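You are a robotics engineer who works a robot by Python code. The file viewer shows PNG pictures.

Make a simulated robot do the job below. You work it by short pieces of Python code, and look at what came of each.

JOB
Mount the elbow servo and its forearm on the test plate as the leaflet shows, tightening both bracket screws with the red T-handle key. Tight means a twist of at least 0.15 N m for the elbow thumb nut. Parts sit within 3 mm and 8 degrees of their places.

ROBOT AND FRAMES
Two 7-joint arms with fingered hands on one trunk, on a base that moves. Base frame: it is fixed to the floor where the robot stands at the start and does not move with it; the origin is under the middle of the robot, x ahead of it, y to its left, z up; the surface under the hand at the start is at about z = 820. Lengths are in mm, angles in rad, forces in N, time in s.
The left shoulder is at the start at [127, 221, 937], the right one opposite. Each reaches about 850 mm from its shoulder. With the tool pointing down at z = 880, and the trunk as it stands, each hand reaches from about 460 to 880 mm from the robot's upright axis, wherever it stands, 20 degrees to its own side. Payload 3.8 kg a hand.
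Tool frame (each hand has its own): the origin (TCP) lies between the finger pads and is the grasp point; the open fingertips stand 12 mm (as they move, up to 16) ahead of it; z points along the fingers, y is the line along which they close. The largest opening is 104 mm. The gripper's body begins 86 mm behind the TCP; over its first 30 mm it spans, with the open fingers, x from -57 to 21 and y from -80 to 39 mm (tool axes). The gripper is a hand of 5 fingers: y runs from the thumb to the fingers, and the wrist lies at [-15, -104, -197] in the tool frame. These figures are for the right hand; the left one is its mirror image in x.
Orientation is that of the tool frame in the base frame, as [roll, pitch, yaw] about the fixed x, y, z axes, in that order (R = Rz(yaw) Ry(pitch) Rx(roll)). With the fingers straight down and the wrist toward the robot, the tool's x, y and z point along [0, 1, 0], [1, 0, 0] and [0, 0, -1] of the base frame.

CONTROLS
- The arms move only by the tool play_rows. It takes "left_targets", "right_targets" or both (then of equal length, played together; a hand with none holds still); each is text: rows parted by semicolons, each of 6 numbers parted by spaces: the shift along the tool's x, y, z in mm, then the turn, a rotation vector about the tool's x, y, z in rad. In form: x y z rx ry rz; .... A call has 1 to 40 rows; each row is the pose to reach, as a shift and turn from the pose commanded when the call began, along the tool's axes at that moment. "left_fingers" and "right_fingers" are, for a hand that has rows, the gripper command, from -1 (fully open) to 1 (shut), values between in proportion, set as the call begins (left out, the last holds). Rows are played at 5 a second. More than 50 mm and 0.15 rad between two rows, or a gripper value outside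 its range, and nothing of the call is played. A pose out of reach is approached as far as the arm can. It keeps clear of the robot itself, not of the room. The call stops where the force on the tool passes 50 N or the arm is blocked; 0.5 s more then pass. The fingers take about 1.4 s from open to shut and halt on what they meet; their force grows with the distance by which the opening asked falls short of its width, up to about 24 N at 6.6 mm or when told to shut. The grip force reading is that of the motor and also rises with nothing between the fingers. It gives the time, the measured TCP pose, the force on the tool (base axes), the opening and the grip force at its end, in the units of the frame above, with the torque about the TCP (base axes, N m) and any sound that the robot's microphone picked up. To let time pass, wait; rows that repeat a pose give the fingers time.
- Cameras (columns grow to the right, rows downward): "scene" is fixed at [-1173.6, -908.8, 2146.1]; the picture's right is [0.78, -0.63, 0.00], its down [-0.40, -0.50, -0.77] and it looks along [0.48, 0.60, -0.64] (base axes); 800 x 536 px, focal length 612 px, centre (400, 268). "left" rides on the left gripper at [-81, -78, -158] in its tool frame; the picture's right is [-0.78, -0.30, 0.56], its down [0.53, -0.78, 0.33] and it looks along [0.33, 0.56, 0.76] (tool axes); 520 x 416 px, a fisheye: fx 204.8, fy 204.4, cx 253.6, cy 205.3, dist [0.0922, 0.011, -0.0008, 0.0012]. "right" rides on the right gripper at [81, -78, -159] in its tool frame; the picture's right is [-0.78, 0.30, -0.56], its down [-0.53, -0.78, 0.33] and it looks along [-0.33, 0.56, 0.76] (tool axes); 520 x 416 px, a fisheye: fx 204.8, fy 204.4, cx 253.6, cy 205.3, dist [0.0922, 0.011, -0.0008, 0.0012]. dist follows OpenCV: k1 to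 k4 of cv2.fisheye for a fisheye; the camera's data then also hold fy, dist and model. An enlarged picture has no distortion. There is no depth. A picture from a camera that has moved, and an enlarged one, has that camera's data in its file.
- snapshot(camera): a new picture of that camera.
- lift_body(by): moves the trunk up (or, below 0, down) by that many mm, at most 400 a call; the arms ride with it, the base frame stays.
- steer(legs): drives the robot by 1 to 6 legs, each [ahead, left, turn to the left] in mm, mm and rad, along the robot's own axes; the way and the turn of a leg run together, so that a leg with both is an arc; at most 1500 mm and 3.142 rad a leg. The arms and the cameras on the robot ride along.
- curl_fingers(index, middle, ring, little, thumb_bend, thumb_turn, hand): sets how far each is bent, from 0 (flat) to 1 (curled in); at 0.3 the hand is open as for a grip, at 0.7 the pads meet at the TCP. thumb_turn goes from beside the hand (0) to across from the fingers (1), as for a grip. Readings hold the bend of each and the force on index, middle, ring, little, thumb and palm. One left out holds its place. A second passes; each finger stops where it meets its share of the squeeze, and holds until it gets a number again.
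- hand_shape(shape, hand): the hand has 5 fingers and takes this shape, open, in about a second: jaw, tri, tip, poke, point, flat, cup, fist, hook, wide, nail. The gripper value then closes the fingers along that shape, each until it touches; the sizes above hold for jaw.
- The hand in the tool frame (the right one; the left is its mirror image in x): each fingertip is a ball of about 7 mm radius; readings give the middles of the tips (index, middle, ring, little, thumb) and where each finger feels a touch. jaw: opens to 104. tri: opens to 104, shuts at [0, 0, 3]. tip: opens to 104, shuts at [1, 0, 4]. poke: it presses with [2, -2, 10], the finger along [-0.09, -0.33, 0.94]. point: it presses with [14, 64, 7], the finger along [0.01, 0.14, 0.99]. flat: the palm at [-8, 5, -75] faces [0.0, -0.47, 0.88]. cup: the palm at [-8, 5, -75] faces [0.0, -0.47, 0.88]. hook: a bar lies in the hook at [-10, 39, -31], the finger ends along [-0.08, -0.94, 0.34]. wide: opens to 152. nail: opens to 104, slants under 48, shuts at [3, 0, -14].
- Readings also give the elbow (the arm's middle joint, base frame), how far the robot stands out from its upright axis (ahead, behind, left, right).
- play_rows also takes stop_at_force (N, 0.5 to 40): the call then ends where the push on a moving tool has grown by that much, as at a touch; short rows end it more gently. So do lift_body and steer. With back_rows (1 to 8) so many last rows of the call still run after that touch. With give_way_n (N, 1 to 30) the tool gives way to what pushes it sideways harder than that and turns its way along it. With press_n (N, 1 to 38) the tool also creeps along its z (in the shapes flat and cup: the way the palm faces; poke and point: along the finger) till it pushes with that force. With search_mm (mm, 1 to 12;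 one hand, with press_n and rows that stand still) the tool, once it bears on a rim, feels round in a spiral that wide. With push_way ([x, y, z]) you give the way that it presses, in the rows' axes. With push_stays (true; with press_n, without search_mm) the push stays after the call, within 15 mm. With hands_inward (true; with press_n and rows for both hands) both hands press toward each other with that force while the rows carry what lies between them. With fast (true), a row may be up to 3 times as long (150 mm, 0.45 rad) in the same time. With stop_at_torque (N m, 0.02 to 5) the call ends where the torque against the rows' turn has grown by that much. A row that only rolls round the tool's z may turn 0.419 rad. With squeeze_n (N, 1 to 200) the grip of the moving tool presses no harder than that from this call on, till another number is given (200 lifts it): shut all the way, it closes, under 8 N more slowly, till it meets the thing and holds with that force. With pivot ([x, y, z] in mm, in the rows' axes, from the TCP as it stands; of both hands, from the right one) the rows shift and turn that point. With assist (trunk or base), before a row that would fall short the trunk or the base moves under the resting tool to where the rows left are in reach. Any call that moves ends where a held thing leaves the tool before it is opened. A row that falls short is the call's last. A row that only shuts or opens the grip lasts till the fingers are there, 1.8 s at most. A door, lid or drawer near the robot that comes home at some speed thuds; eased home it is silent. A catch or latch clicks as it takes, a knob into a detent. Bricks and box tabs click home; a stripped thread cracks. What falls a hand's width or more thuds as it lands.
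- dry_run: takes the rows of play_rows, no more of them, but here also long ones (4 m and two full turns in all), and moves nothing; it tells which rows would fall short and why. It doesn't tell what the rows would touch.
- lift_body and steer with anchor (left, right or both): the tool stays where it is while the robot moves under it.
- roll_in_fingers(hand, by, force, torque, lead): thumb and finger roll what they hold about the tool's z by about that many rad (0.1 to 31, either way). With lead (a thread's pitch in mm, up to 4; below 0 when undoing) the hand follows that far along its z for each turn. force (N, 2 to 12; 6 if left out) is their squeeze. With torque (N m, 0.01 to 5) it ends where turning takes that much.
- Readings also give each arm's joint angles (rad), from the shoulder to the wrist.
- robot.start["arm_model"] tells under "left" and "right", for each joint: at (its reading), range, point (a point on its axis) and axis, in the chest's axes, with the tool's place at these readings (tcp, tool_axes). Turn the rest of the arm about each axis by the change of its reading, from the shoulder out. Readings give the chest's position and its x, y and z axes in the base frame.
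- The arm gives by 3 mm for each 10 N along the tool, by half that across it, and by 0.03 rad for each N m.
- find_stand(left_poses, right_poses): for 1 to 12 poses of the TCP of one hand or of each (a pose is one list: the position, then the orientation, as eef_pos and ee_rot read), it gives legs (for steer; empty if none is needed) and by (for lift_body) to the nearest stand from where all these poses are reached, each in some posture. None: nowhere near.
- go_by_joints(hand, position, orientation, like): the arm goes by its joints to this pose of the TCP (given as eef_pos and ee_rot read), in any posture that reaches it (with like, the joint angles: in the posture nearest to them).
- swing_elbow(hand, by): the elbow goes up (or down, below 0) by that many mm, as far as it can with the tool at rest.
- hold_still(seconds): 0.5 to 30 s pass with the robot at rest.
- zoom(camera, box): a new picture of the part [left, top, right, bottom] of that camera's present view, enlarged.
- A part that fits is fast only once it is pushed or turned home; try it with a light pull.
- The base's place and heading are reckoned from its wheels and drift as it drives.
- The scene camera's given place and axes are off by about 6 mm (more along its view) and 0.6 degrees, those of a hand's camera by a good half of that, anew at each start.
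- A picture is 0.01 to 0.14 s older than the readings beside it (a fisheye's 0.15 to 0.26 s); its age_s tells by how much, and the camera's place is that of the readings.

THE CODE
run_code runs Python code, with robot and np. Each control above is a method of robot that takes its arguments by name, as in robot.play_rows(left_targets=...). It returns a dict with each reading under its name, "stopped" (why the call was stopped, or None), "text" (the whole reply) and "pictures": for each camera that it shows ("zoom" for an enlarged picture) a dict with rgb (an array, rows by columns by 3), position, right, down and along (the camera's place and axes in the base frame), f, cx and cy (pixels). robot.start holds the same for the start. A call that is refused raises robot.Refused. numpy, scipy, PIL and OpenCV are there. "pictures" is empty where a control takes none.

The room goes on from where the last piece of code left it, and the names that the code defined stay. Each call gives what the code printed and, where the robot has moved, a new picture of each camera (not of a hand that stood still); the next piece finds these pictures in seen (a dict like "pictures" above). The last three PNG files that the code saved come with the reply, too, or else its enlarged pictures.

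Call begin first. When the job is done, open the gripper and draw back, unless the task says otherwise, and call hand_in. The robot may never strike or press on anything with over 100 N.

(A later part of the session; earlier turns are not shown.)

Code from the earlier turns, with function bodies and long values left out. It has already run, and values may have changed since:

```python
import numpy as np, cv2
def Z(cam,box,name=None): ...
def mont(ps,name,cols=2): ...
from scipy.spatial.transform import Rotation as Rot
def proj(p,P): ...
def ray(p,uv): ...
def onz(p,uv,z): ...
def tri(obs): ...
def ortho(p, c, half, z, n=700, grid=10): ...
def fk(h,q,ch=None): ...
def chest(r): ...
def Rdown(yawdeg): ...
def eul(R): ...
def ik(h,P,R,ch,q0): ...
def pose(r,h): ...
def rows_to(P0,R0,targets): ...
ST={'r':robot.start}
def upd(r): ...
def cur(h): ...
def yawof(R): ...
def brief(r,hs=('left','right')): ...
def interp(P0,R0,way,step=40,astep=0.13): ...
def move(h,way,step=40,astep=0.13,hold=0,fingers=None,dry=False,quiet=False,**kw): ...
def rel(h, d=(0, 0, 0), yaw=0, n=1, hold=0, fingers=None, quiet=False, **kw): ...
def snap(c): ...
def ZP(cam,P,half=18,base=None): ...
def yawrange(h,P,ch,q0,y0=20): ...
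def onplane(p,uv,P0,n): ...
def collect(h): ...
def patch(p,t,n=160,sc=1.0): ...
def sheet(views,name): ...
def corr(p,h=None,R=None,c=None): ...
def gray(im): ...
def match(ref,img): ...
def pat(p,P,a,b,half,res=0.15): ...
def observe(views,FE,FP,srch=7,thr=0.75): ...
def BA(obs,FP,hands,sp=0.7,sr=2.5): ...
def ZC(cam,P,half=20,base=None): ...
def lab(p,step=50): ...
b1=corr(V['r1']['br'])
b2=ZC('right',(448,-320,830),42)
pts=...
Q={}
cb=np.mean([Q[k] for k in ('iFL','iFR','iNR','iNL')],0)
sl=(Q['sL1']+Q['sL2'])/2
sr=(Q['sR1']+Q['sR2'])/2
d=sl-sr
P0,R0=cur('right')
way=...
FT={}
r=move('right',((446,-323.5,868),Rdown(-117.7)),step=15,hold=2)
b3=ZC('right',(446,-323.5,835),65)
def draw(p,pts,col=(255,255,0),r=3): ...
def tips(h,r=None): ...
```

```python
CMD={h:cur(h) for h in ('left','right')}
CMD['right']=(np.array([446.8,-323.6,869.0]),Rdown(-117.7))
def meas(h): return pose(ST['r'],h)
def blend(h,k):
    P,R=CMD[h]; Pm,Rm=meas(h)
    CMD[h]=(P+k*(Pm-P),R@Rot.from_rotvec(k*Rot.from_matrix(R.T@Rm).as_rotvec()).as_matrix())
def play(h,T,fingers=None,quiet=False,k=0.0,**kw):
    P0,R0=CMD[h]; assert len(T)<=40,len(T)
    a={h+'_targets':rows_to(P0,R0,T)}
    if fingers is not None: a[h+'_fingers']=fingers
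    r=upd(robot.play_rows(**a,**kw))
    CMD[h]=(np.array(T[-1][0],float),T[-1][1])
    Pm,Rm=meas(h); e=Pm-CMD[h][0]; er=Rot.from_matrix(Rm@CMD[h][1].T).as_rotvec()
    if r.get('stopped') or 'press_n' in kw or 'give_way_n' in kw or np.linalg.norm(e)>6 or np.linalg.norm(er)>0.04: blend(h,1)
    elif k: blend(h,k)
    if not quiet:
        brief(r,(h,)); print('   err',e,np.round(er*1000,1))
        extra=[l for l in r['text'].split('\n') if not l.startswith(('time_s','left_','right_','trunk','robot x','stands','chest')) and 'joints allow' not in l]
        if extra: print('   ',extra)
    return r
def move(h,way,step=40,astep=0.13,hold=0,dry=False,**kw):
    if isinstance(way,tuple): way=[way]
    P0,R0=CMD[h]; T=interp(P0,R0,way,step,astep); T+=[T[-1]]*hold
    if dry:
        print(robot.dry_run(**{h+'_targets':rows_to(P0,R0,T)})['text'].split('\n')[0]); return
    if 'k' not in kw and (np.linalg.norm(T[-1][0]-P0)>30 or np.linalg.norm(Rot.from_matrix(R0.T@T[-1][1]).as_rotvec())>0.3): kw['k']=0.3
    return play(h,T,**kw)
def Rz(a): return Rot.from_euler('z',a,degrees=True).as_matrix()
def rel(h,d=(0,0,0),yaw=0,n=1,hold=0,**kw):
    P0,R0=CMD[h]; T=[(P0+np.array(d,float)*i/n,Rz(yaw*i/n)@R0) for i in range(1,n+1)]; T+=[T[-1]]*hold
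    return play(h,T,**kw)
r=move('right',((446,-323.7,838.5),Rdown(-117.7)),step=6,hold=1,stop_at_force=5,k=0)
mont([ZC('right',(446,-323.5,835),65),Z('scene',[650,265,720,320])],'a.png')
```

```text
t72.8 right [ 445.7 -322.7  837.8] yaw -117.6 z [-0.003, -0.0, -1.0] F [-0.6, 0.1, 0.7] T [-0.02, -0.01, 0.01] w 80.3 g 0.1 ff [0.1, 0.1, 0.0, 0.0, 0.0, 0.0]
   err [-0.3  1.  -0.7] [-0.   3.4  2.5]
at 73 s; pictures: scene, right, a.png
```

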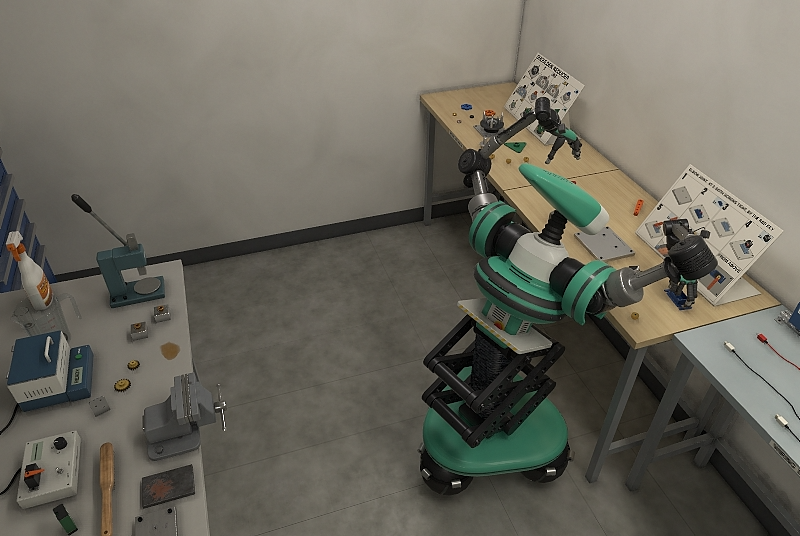

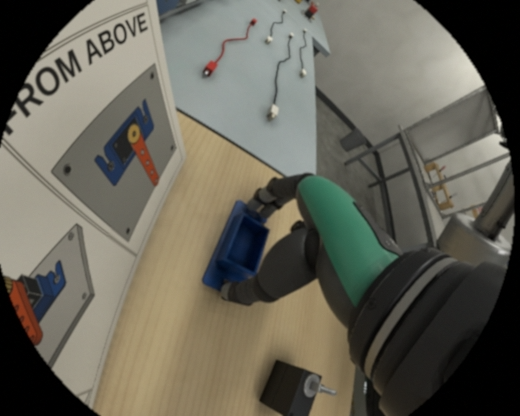

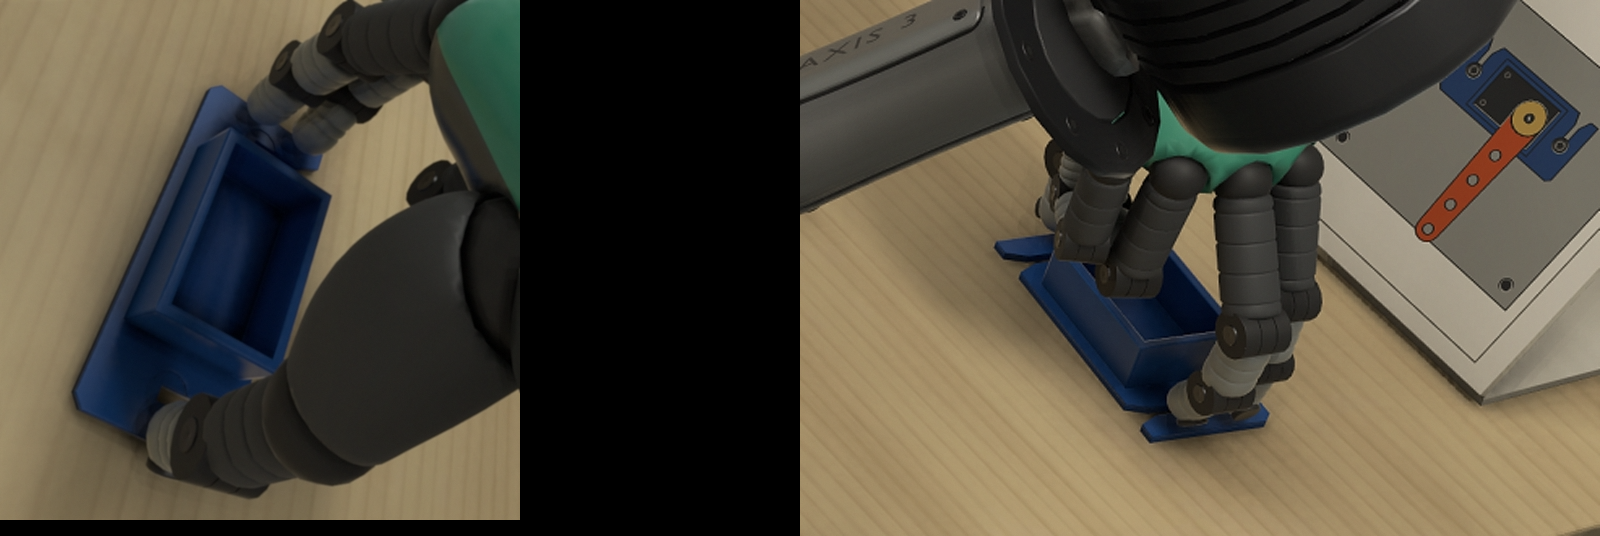

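```python
r=rel('right',hold=3,fingers=1,squeeze_n=12)
print(r['right_fingertips'])
a=ZC('right',(446,-323.5,835),55)
r=rel('right',(0,0,25),n=4,hold=1)
print(r['right_fingertips'])
mont([a,ZC('right',(446,-323.5,860),55),Z('scene',[650,265,720,320])],'a.png')
```

```text
t75.3 right [ 445.7 -322.7  837.7] yaw -117.6 z [-0.004, -0.002, -1.0] F [-0.3, 0.3, -0.1] T [0.0, 0.02, 0.0] w 46.2 g 11.7 ff [5.9, 6.4, 0.0, 0.1, 12.3, 0.0]
   err [-0.3  1.  -0.8] [-1.8  4.3  2.5]
[[8.7, 28.5, 3.8], [-8.4, 29.4, 4.0], [-25.5, -6.5, -63.2], [-35.7, -7.0, -67.7], [0.1, -34.3, 2.9]]
t76.5 right [ 446.4 -321.9  862. ] yaw -117.6 z [-0.003, -0.0, -1.0] F [0.8, -0.5, -1.5] T [0.0, 0.03, 0.0] w 46.3 g 12.5 ff [5.9, 6.4, 0.0, 0.1, 12.2, 0.0]
   err [ 0.4  1.8 -1.5] [-0.   3.4  2.5]
[[8.7, 28.5, 3.8], [-8.4, 29.4, 4.0], [-24.9, -4.2, -64.8], [-36.2, -5.1, -71.2], [0.1, -34.3, 2.9]]
at 77 s; pictures: scene, right, a.png
```

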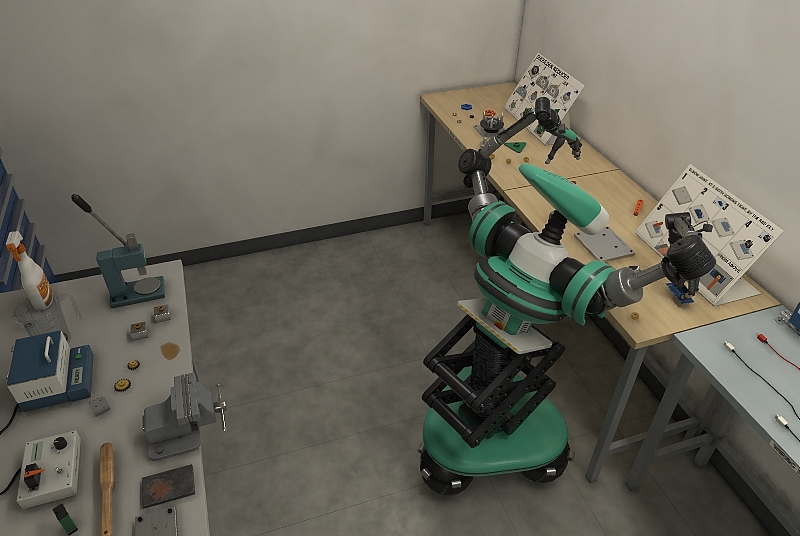

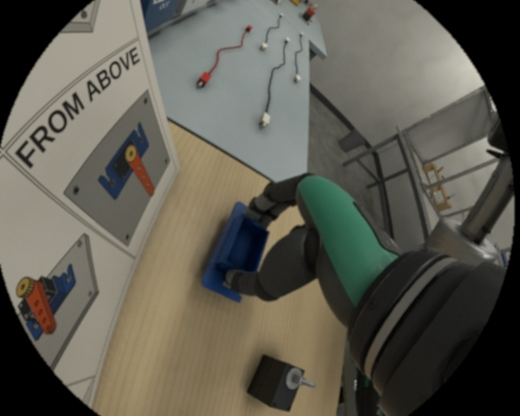

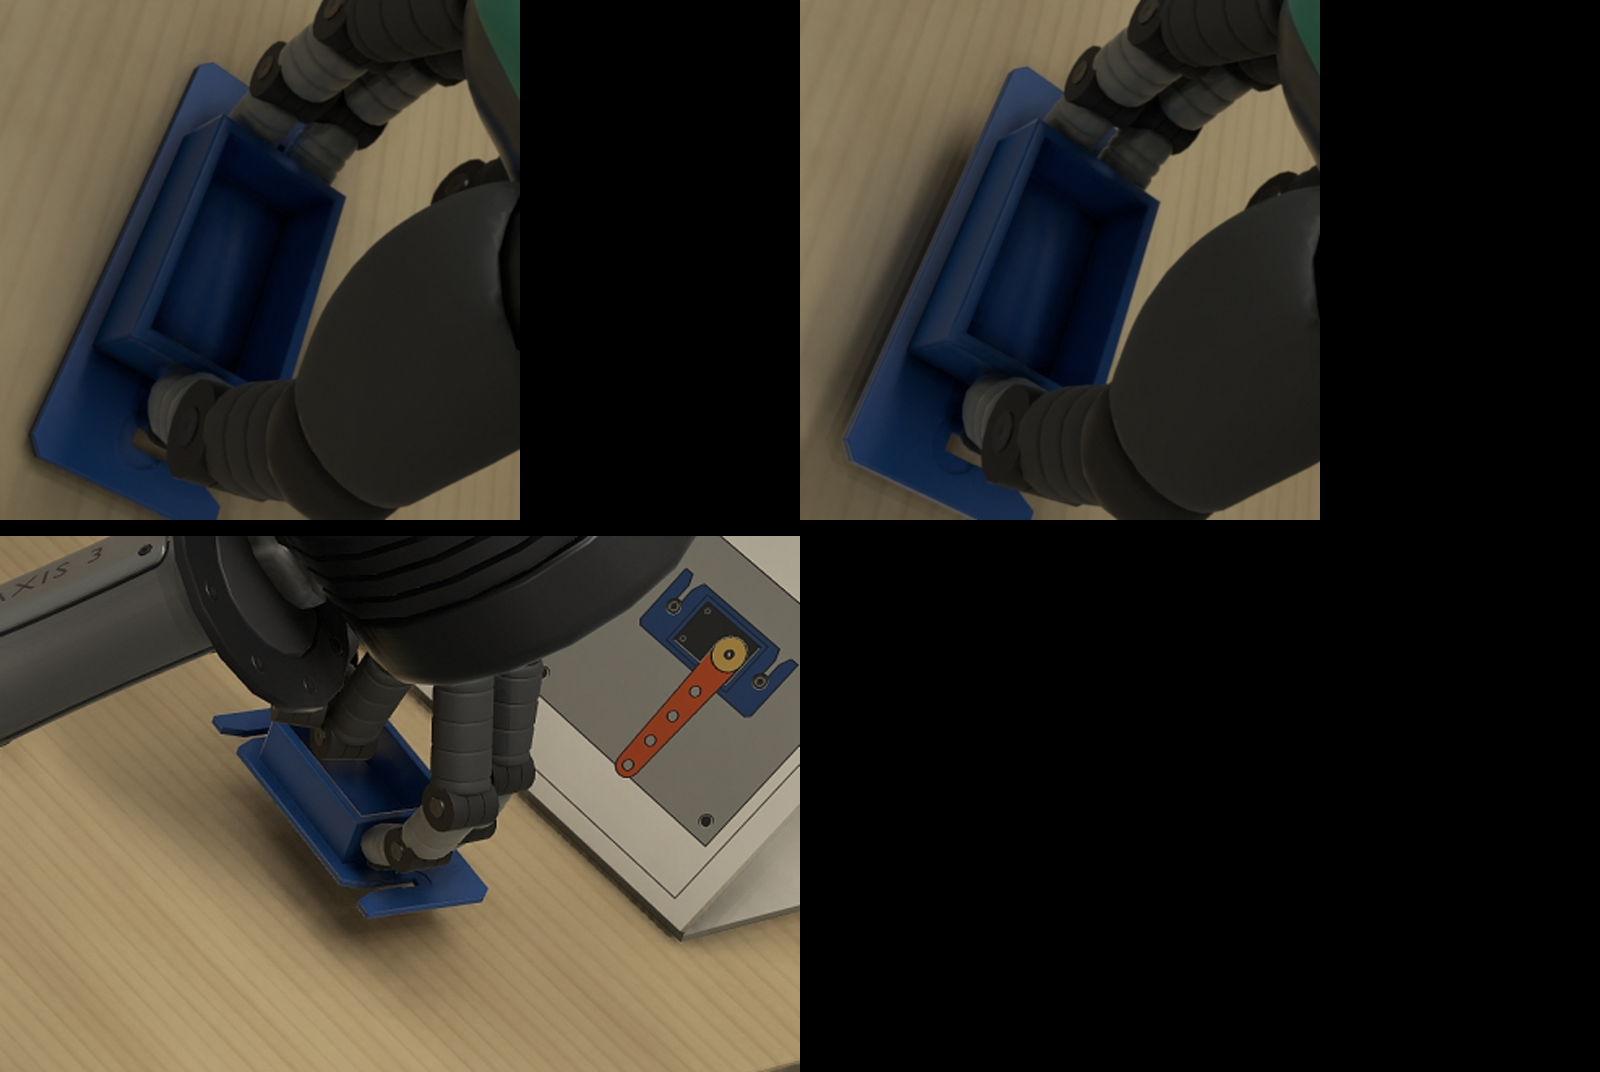

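```python
move('right',[((446,-323.5,915),Rdown(-117.7)),((440,-305,930),Rdown(-90)),((440,-300,930),Rdown(-20))],astep=0.1)
move('right',((440,-280,930),Rdown(70.5)),astep=0.1)
move('right',[((460,-150,930),Rdown(70.5)),((475,5,900),Rdown(70.5)),((475,5,852),Rdown(70.5)),((512,-5,852),Rdown(70.5))],dry=True)
r=move('right',[((460,-150,930),Rdown(70.5)),((470,5,915),Rdown(70.5))],step=25,hold=1)
print(r['right_joint angles'],r['right_elbow'],r['chest position'])
```

```text
t81.0 right [ 439.7 -299.7  928.4] yaw -19.6 z [-0.002, -0.001, -1.0] F [-0.4, 0.6, 0.4] T [0.03, -0.03, -0.03] w 45.3 g 12.5 ff [5.3, 6.4, 0.0, 0.0, 11.8, 0.1]
   err [-0.3  0.3 -1.6] [-1.3  2.2  7.3]
t84.8 right [ 439.7 -280.   929.8] yaw 70.5 z [0.006, -0.001, -1.0] F [0.1, 0.4, -0.8] T [0.01, 0.0, 0.0] w 45.2 g 12.0 ff [5.4, 6.6, 0.0, 0.0, 11.8, 0.0]
   err [-0.3  0.  -0.2] [-1.4 -5.9 -0.3]
every row is in reach
t88.1 right [471.9   7.2 915.6] yaw 70.3 z [0.0, 0.006, -1.0] F [0.4, -0.6, -0.6] T [-0.01, -0.02, -0.02] w 44.8 g 11.8 ff [5.3, 6.7, 0.1, 0.0, 12.0, 0.0]
   err [1.9 2.2 0.6] [ 5.9  0.  -3.3]
[-0.22, 2.468, 1.107, 1.991, 2.367, -0.829, -0.155] [286.0, -383.6, 1126.0] [90.4, 0.3, 953.4]
at 88 s; pictures: scene, right
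```

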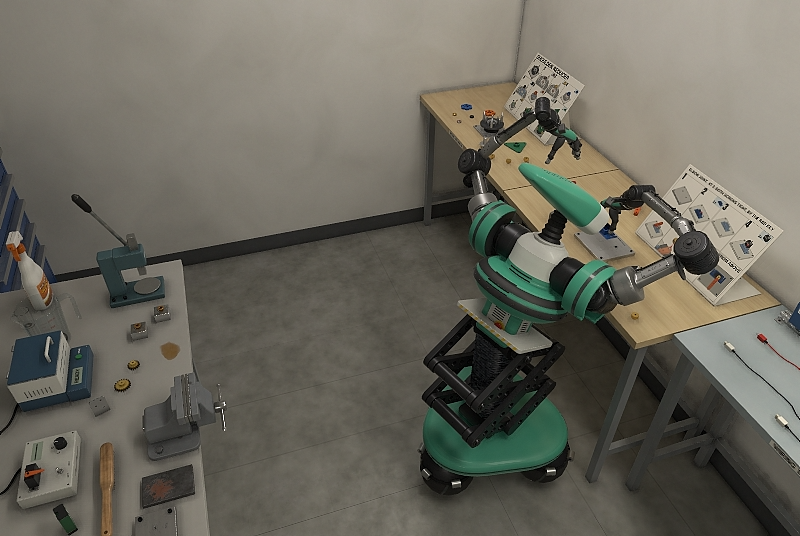

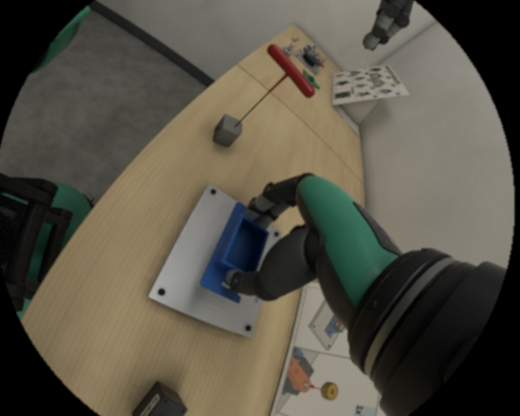

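```python
def ZC(cam,P,half=20,base=None,use_cmd=False):
    b=base or snap(cam)
    if cam=='scene': return ZP(cam,P,half,b)
    if not b.get('corr'): b=corr(b,cam,meas(cam)[1])
    return corr(ZP(cam,P,half,b))
cur=meas
l1=ZC('left',(490,5,835),58); r1=ZC('right',(490,5,835),95)
mont([ortho(l1,(490,5),115,832),ortho(r1,(490,5),115,832)],'a.png')
mont([l1,r1],'b.png')
```

```text
at 88 s; pictures: a.png, b.png
```

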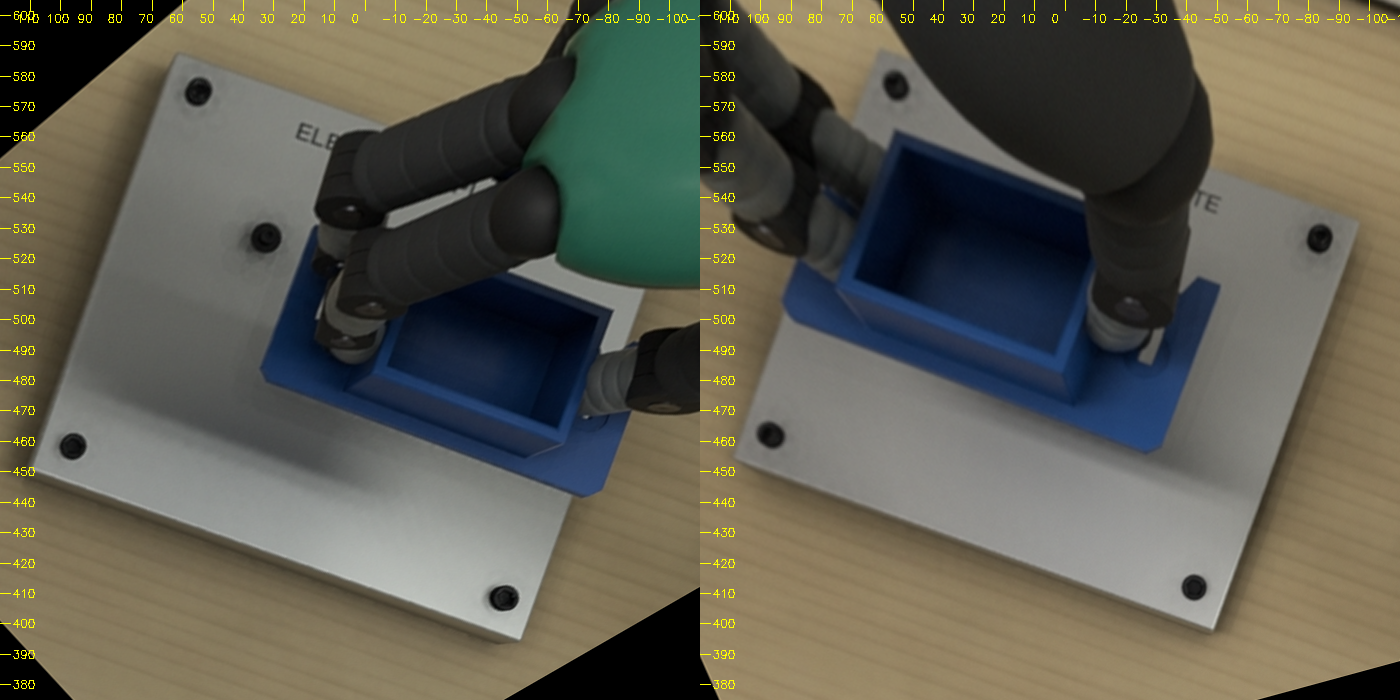

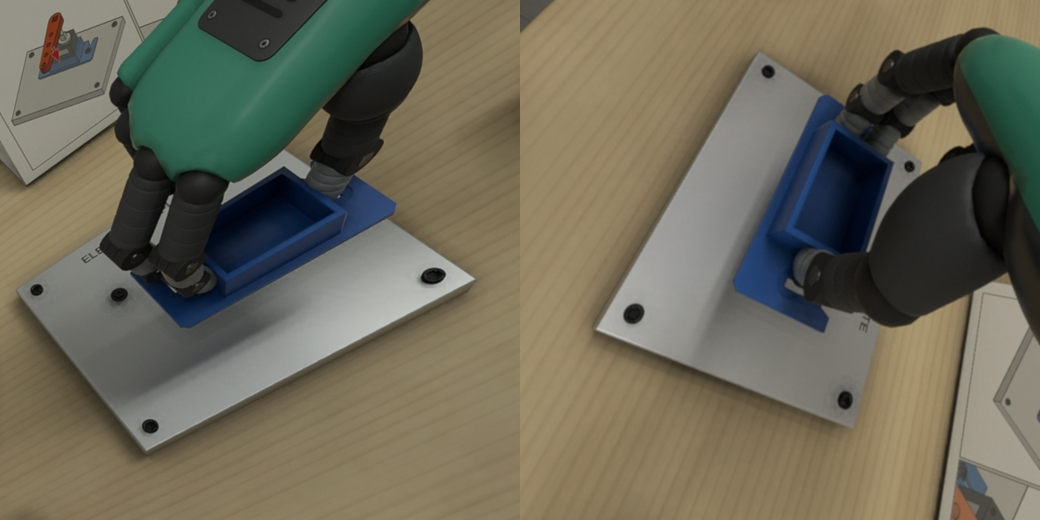

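```python
A0=-19.7; U=Rz(A0)@np.array([1,0,0.]); Vv=Rz(A0)@np.array([0,1,0.]); PC=np.array([494.4,6.5,0])
def W(u,v,z): return PC+u*U+v*Vv+np.array([0,0,z])
def uv_(P): d=np.asarray(P)-PC; return np.array([d@U,d@Vv,d[2]])
def orthoP(p,cu,cv,half,z,n=700,grid=10,marks=()):
    s=2*half/n; jj,ii=np.meshgrid(np.arange(n),np.arange(n))
    P=PC+(cu+half-(ii+.5)*s)[...,None]*U+(cv+half-(jj+.5)*s)[...,None]*Vv+np.array([0,0,z])
    uv=proj(p,P).astype(np.float32); im=np.ascontiguousarray(cv2.remap(p['rgb'],uv[...,0],uv[...,1],cv2.INTER_CUBIC))
    for x in np.arange(np.ceil((cu-half)/grid)*grid,cu+half,grid):
        i=int(round((cu+half-x)/s-.5)); cv2.line(im,(0,i),(10,i),(255,255,0),1); cv2.putText(im,'%g'%x,(12,i+4),0,0.38,(255,255,0),1)
    for y in np.arange(np.ceil((cv-half)/grid)*grid,cv+half,grid):
        j=int(round((cv+half-y)/s-.5)); cv2.line(im,(j,0),(j,10),(255,255,0),1); cv2.putText(im,'%g'%y,(j-10,22),0,0.38,(255,255,0),1)
    for (a,b_) in marks:
        cv2.drawMarker(im,(int(round((cv+half-b_)/s-.5)),int(round((cu+half-a)/s-.5))),(255,0,0),cv2.MARKER_CROSS,9,1)
    return im
r=move('right',(W(-12,1,858),Rdown(70.3)),step=12,hold=2)
l1=ZC('left',W(0,0,835),40); r1=ZC('right',W(0,0,835),75)
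mont([orthoP(l1,0,0,70,838),orthoP(r1,0,0,70,838)],'a.png')
mont([l1,r1,Z('scene',[580,215,640,265])],'b.png')
```

```text
t90.0 right [484.4  11.5 859.6] yaw 70.3 z [0.0, 0.006, -1.0] F [-0.7, -0.4, -0.8] T [0.03, -0.01, 0.0] w 44.8 g 12.2 ff [5.2, 7.0, 0.1, 0.0, 12.2, 0.0]
   err [0.96 0.01 1.6 ] [ 5.9 -0.   0.2]
at 90 s; pictures: scene, right, a.png, b.png
```

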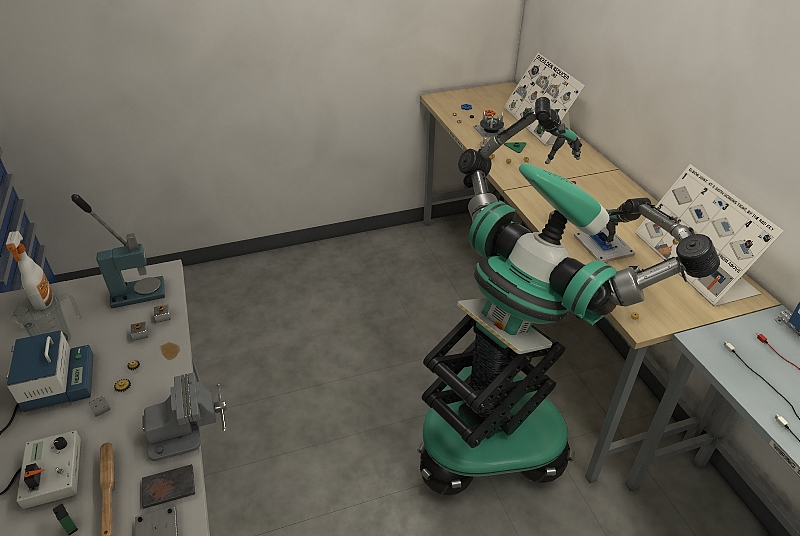

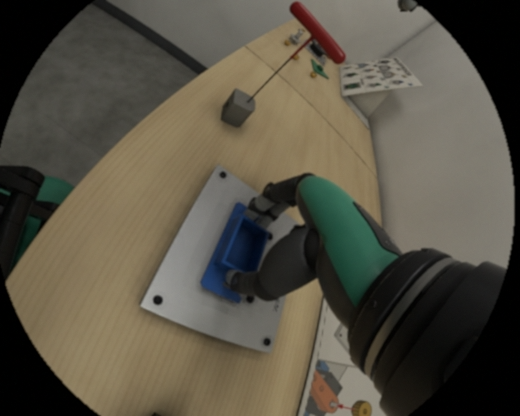

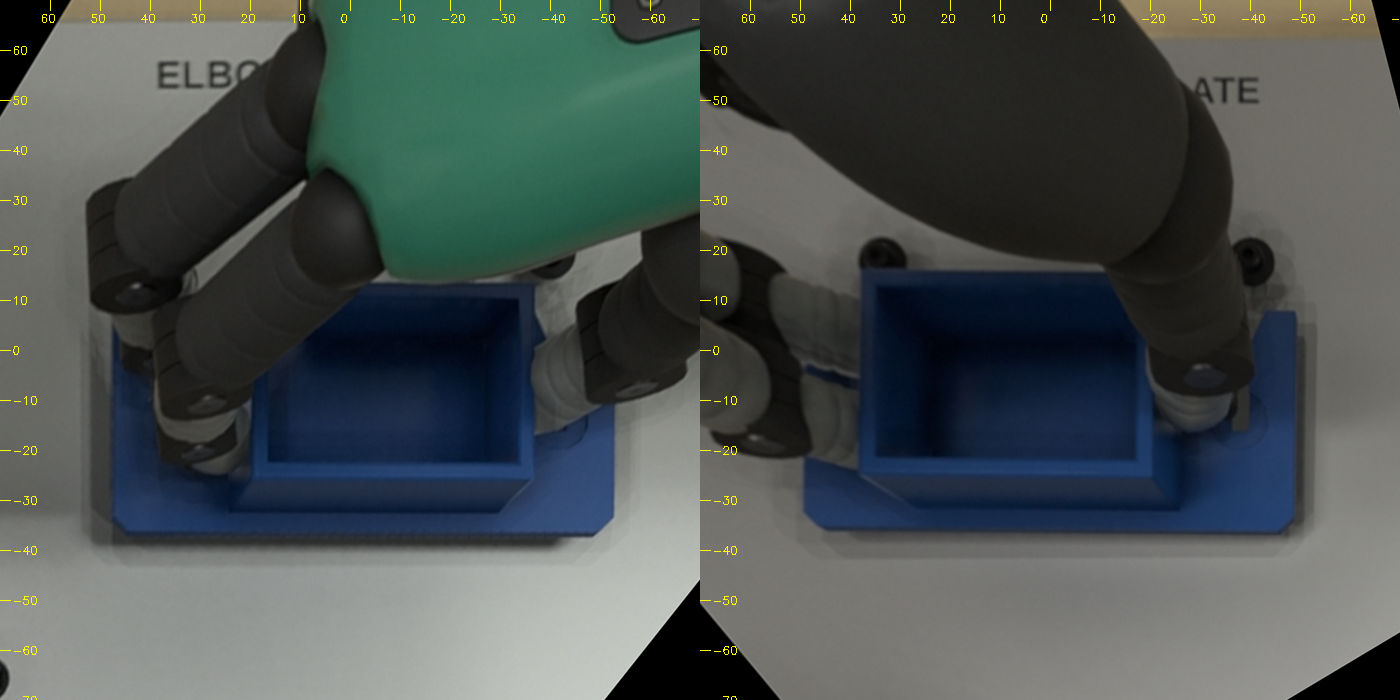

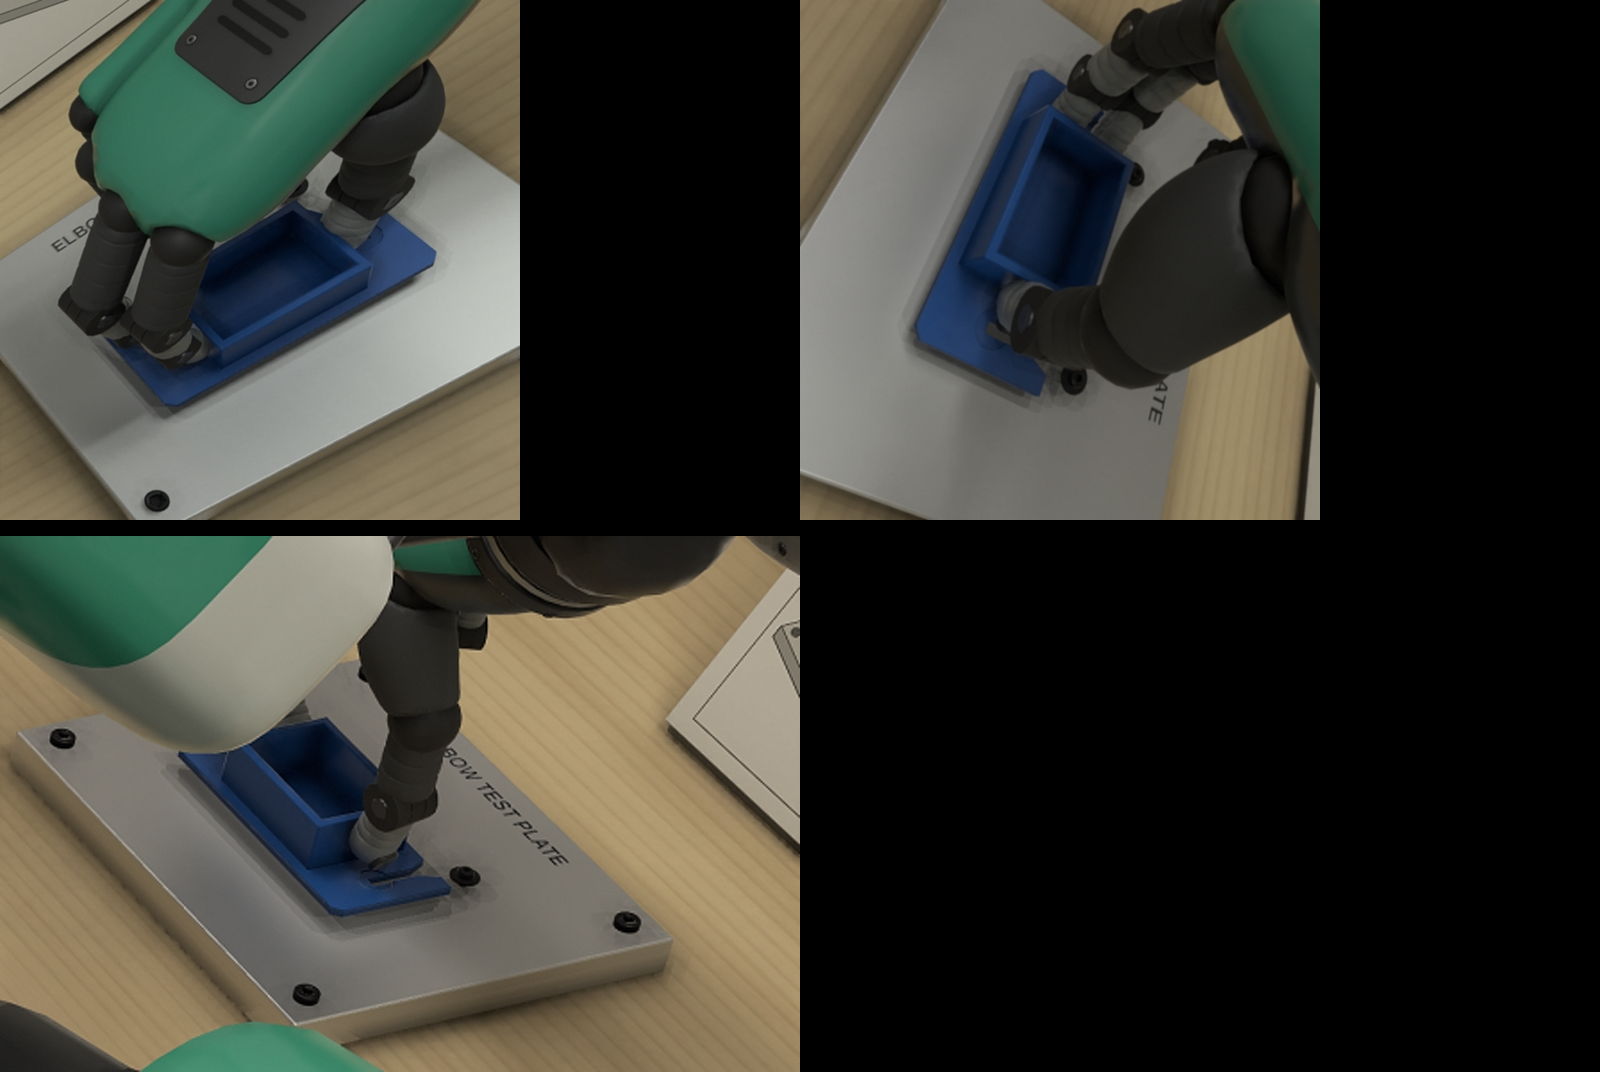

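```python
r=move('right',(W(-11,0.8,845),Rdown(70.3)),step=1.0,stop_at_force=3)
r=upd(robot.hold_still(seconds=0.6)); brief(r,('right',))
r1=ZC('right',W(0,0,835),75)
mont([orthoP(r1,0,0,70,833),Z('scene',[590,225,630,255])],'a.png')
```

```text
STOPPED: stopped in row 10 (right hand): the force on the tool changed by as much as was asked; the commanded pose now lies on the row's line, as far along as the tool got
t92.4 right [483.9  11.6 850.7] yaw 70.3 z [0.001, 0.0, -1.0] F [0.7, -0.7, -0.4] T [0.02, -0.01, 0.01] w 44.9 g 11.9 ff [5.3, 7.0, 0.1, 0.0, 12.4, 0.0]
   err [-0.41  0.64  5.7 ] [ 0.2 -1.1 -0.8]
    ["stopped in row 10 (right hand): the force on the tool changed by as much as was asked; the commanded pose now lies on the row's line, as far along as the tool got"]
t93.0 right [483.7   9.9 852.6] yaw 70.3 z [0.002, 0.002, -1.0] F [-0.3, -0.6, 0.3] T [0.07, -0.03, -0.03] w 44.9 g 11.9 ff [5.4, 7.3, 0.0, 0.0, 12.3, 0.0]
at 93 s; pictures: scene, right, a.png
```

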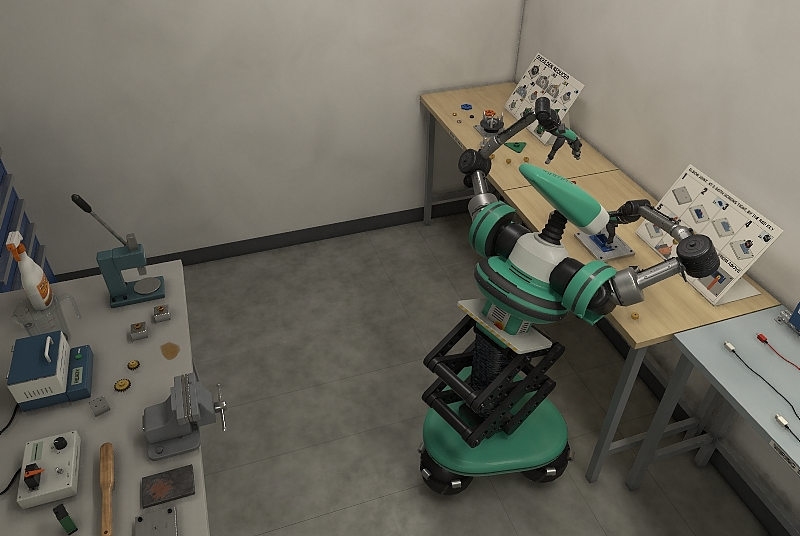

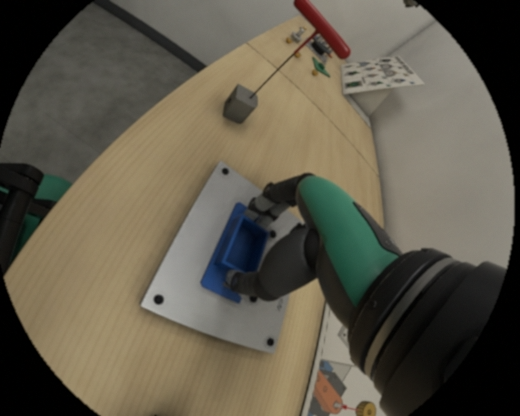

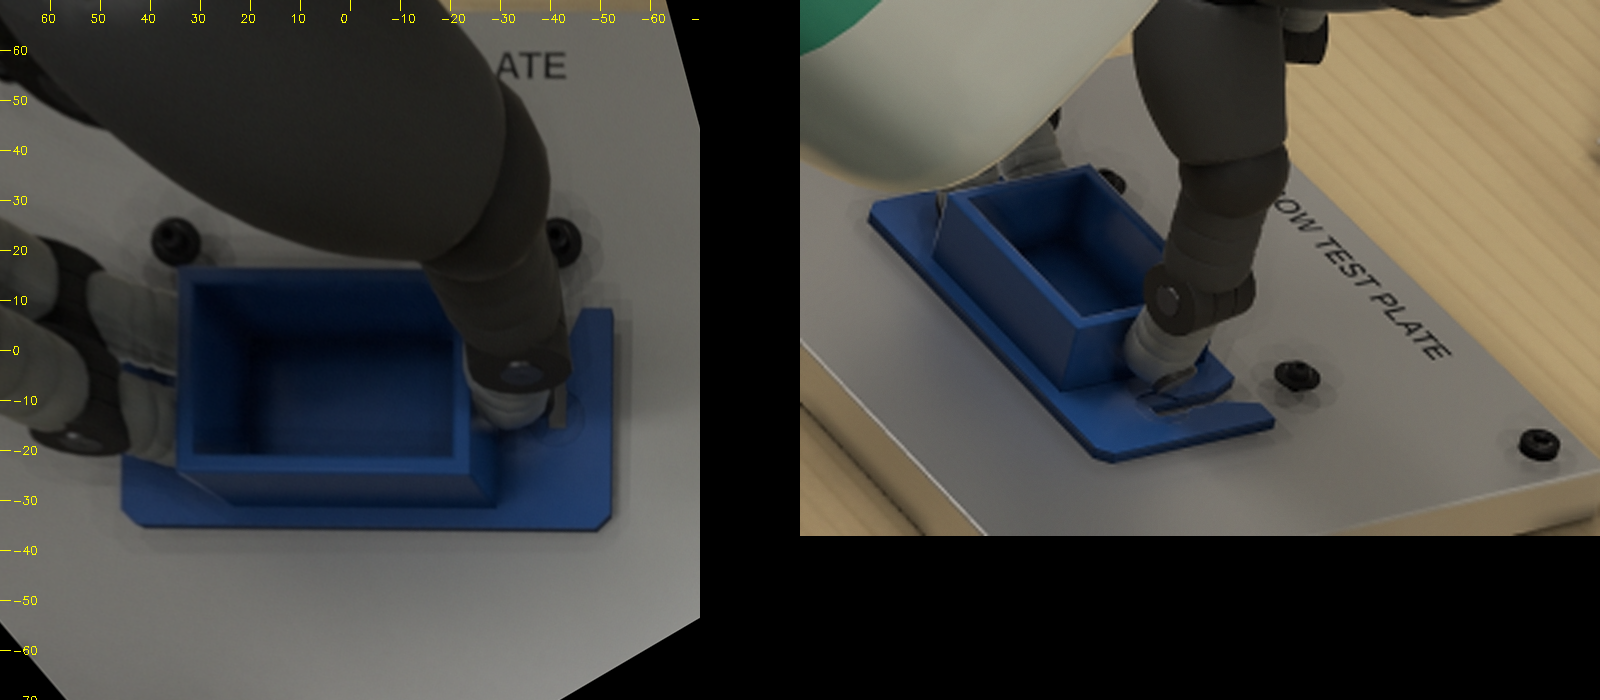

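```python
for i in range(4):
    r=rel('right',(0,0,-0.6),hold=3)
    if r['right_force'][2]>1.5: break
r=rel('right',hold=4,fingers=-0.25)
r=rel('right',(0,0,35),n=4,hold=1)
upd(robot.hand_shape(shape='tip',hand='right'))
r=move('right',(W(-48,-2,890),Rdown(70.3)),fingers=0.5,hold=4,k=0)
r1=ZC('right',W(0,0,835),60); l1=ZC('left',W(0,0,835),40)
mont([orthoP(r1,0,0,70,834),orthoP(l1,0,0,70,834)],'a.png')
```

```text
t93.8 right [483.6   9.8 852.6] yaw 70.3 z [0.002, 0.002, -1.0] F [0.5, 1.3, 0.3] T [0.04, 0.02, -0.06] w 44.9 g 12.3 ff [5.3, 7.2, 0.0, 0.0, 12.2, 0.0]
   err [-0.3 -1.8  2.5] [ 1.9 -0.7  0. ]
t94.7 right [483.2  10.4 852.4] yaw 70.3 z [0.004, 0.001, -1.0] F [0.7, -1.4, 3.4] T [0.04, -0.03, 0.02] w 44.9 g 12.1 ff [5.2, 6.8, 0.0, 0.1, 12.4, 0.1]
   err [-0.7 -1.2  2.9] [ 1.2 -2.6  0. ]
t96.7 right [483.7  12.6 850.4] yaw 70.3 z [0.001, 0.0, -1.0] F [0.2, 0.0, 0.7] T [-0.02, -0.03, 0.02] w 65.5 g 0.0 ff [0.0, 0.0, 0.0, 0.1, 0.0, 0.0]
   err [-0.2  1.   0.9] [ 0. -0.  0.]
t97.9 right [484.4  11.5 886.5] yaw 70.3 z [0.001, 0.0, -1.0] F [-0.7, -0.3, 1.2] T [-0.02, -0.01, -0.02] w 65.5 g 0.0 ff [0.1, 0.0, 0.0, 0.0, 0.0, 0.0]
   err [ 0.5 -0.1  2. ] [ 0. -0.  0.]
t100.3 right [449.7  19.2 891.2] yaw 70.3 z [0.001, 0.0, -1.0] F [-0.2, 0.7, -0.3] T [-0.03, 0.0, 0.01] w 28.1 g 0.1 ff [0.0, 0.0, 0.1, 0.1, 0.0, 0.0]
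   err [ 1.16 -1.6   1.2 ] [ 0.2 -1.1 -0.8]
at 100 s; pictures: scene, right, a.png
```

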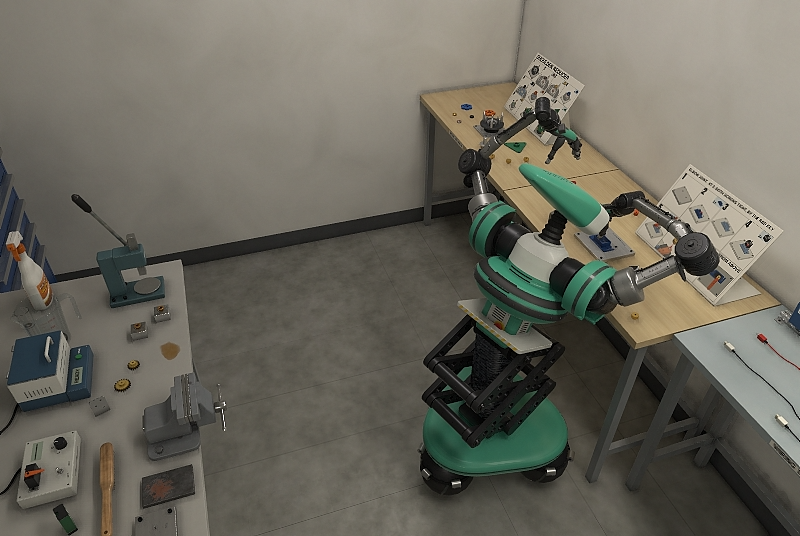

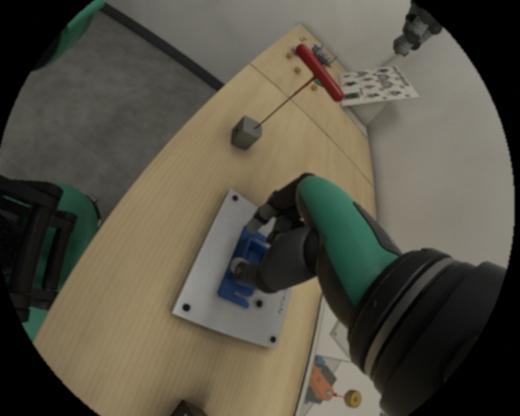

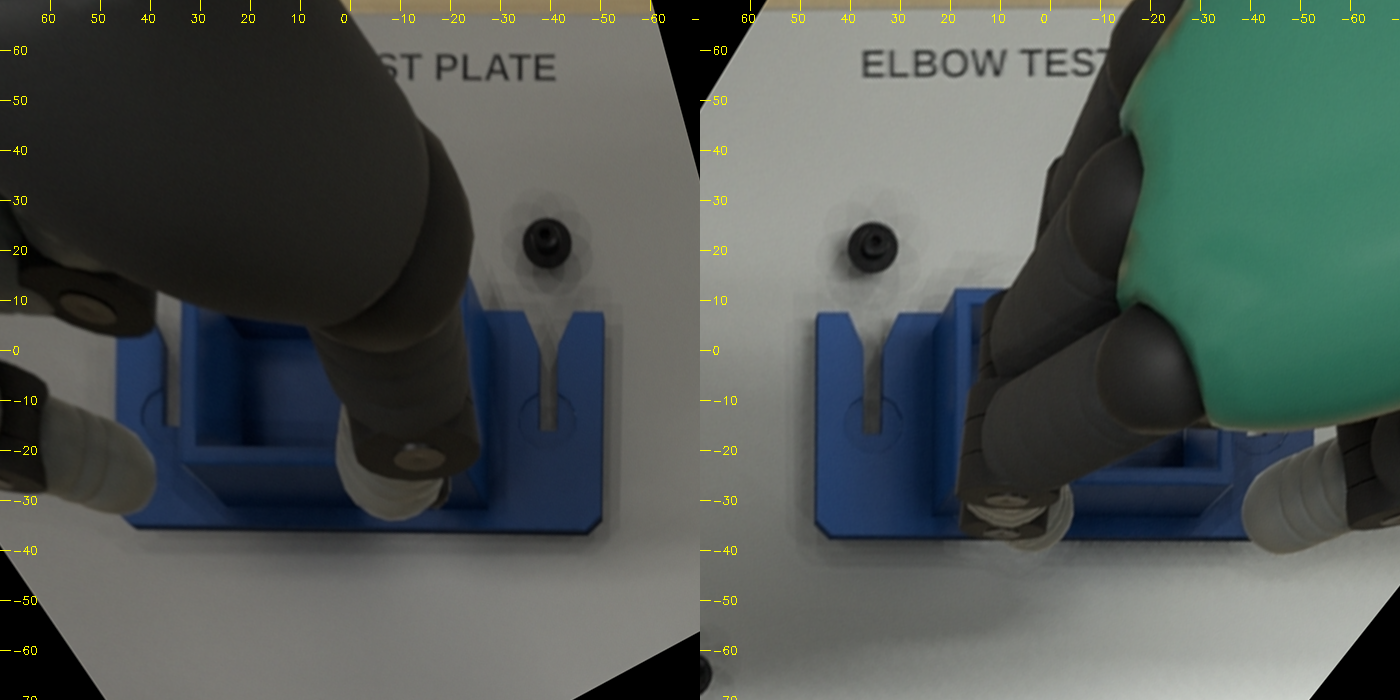

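```python
r=move('right',(W(-48,-1,848),Rdown(70.3)),step=8,stop_at_force=3,k=0)
if not r['stopped']:
    r=move('right',(W(-22,-1,848),Rdown(70.3)),step=2,stop_at_force=4,k=0)
r1=ZC('right',W(0,0,835),70); l1=ZC('left',W(0,0,835),40)
mont([orthoP(r1,0,0,70,834),orthoP(l1,0,0,70,834),Z('scene',[590,225,630,255])],'a.png')
```

```text
t102.5 right [448.9  20.4 849.1] yaw 70.3 z [0.001, 0.0, -1.0] F [-0.4, 0.2, -0.4] T [-0.04, 0.01, 0.0] w 23.8 g 0.0 ff [0.0, 0.0, 0.1, 0.0, 0.1, 0.0]
   err [ 0.03 -1.34  1.1 ] [ 0.2 -1.1 -0.8]
t105.7 right [473.4  12.9 849.3] yaw 70.3 z [0.001, 0.0, -1.0] F [-0.1, 0.9, -0.7] T [0.01, 0.0, 0.02] w 27.4 g 0.1 ff [0.1, 0.0, 0.1, 0.0, 0.1, 0.0]
   err [ 0.05 -0.07  1.3 ] [ 0.2 -1.1 -0.8]
at 106 s; pictures: scene, right, a.png
```

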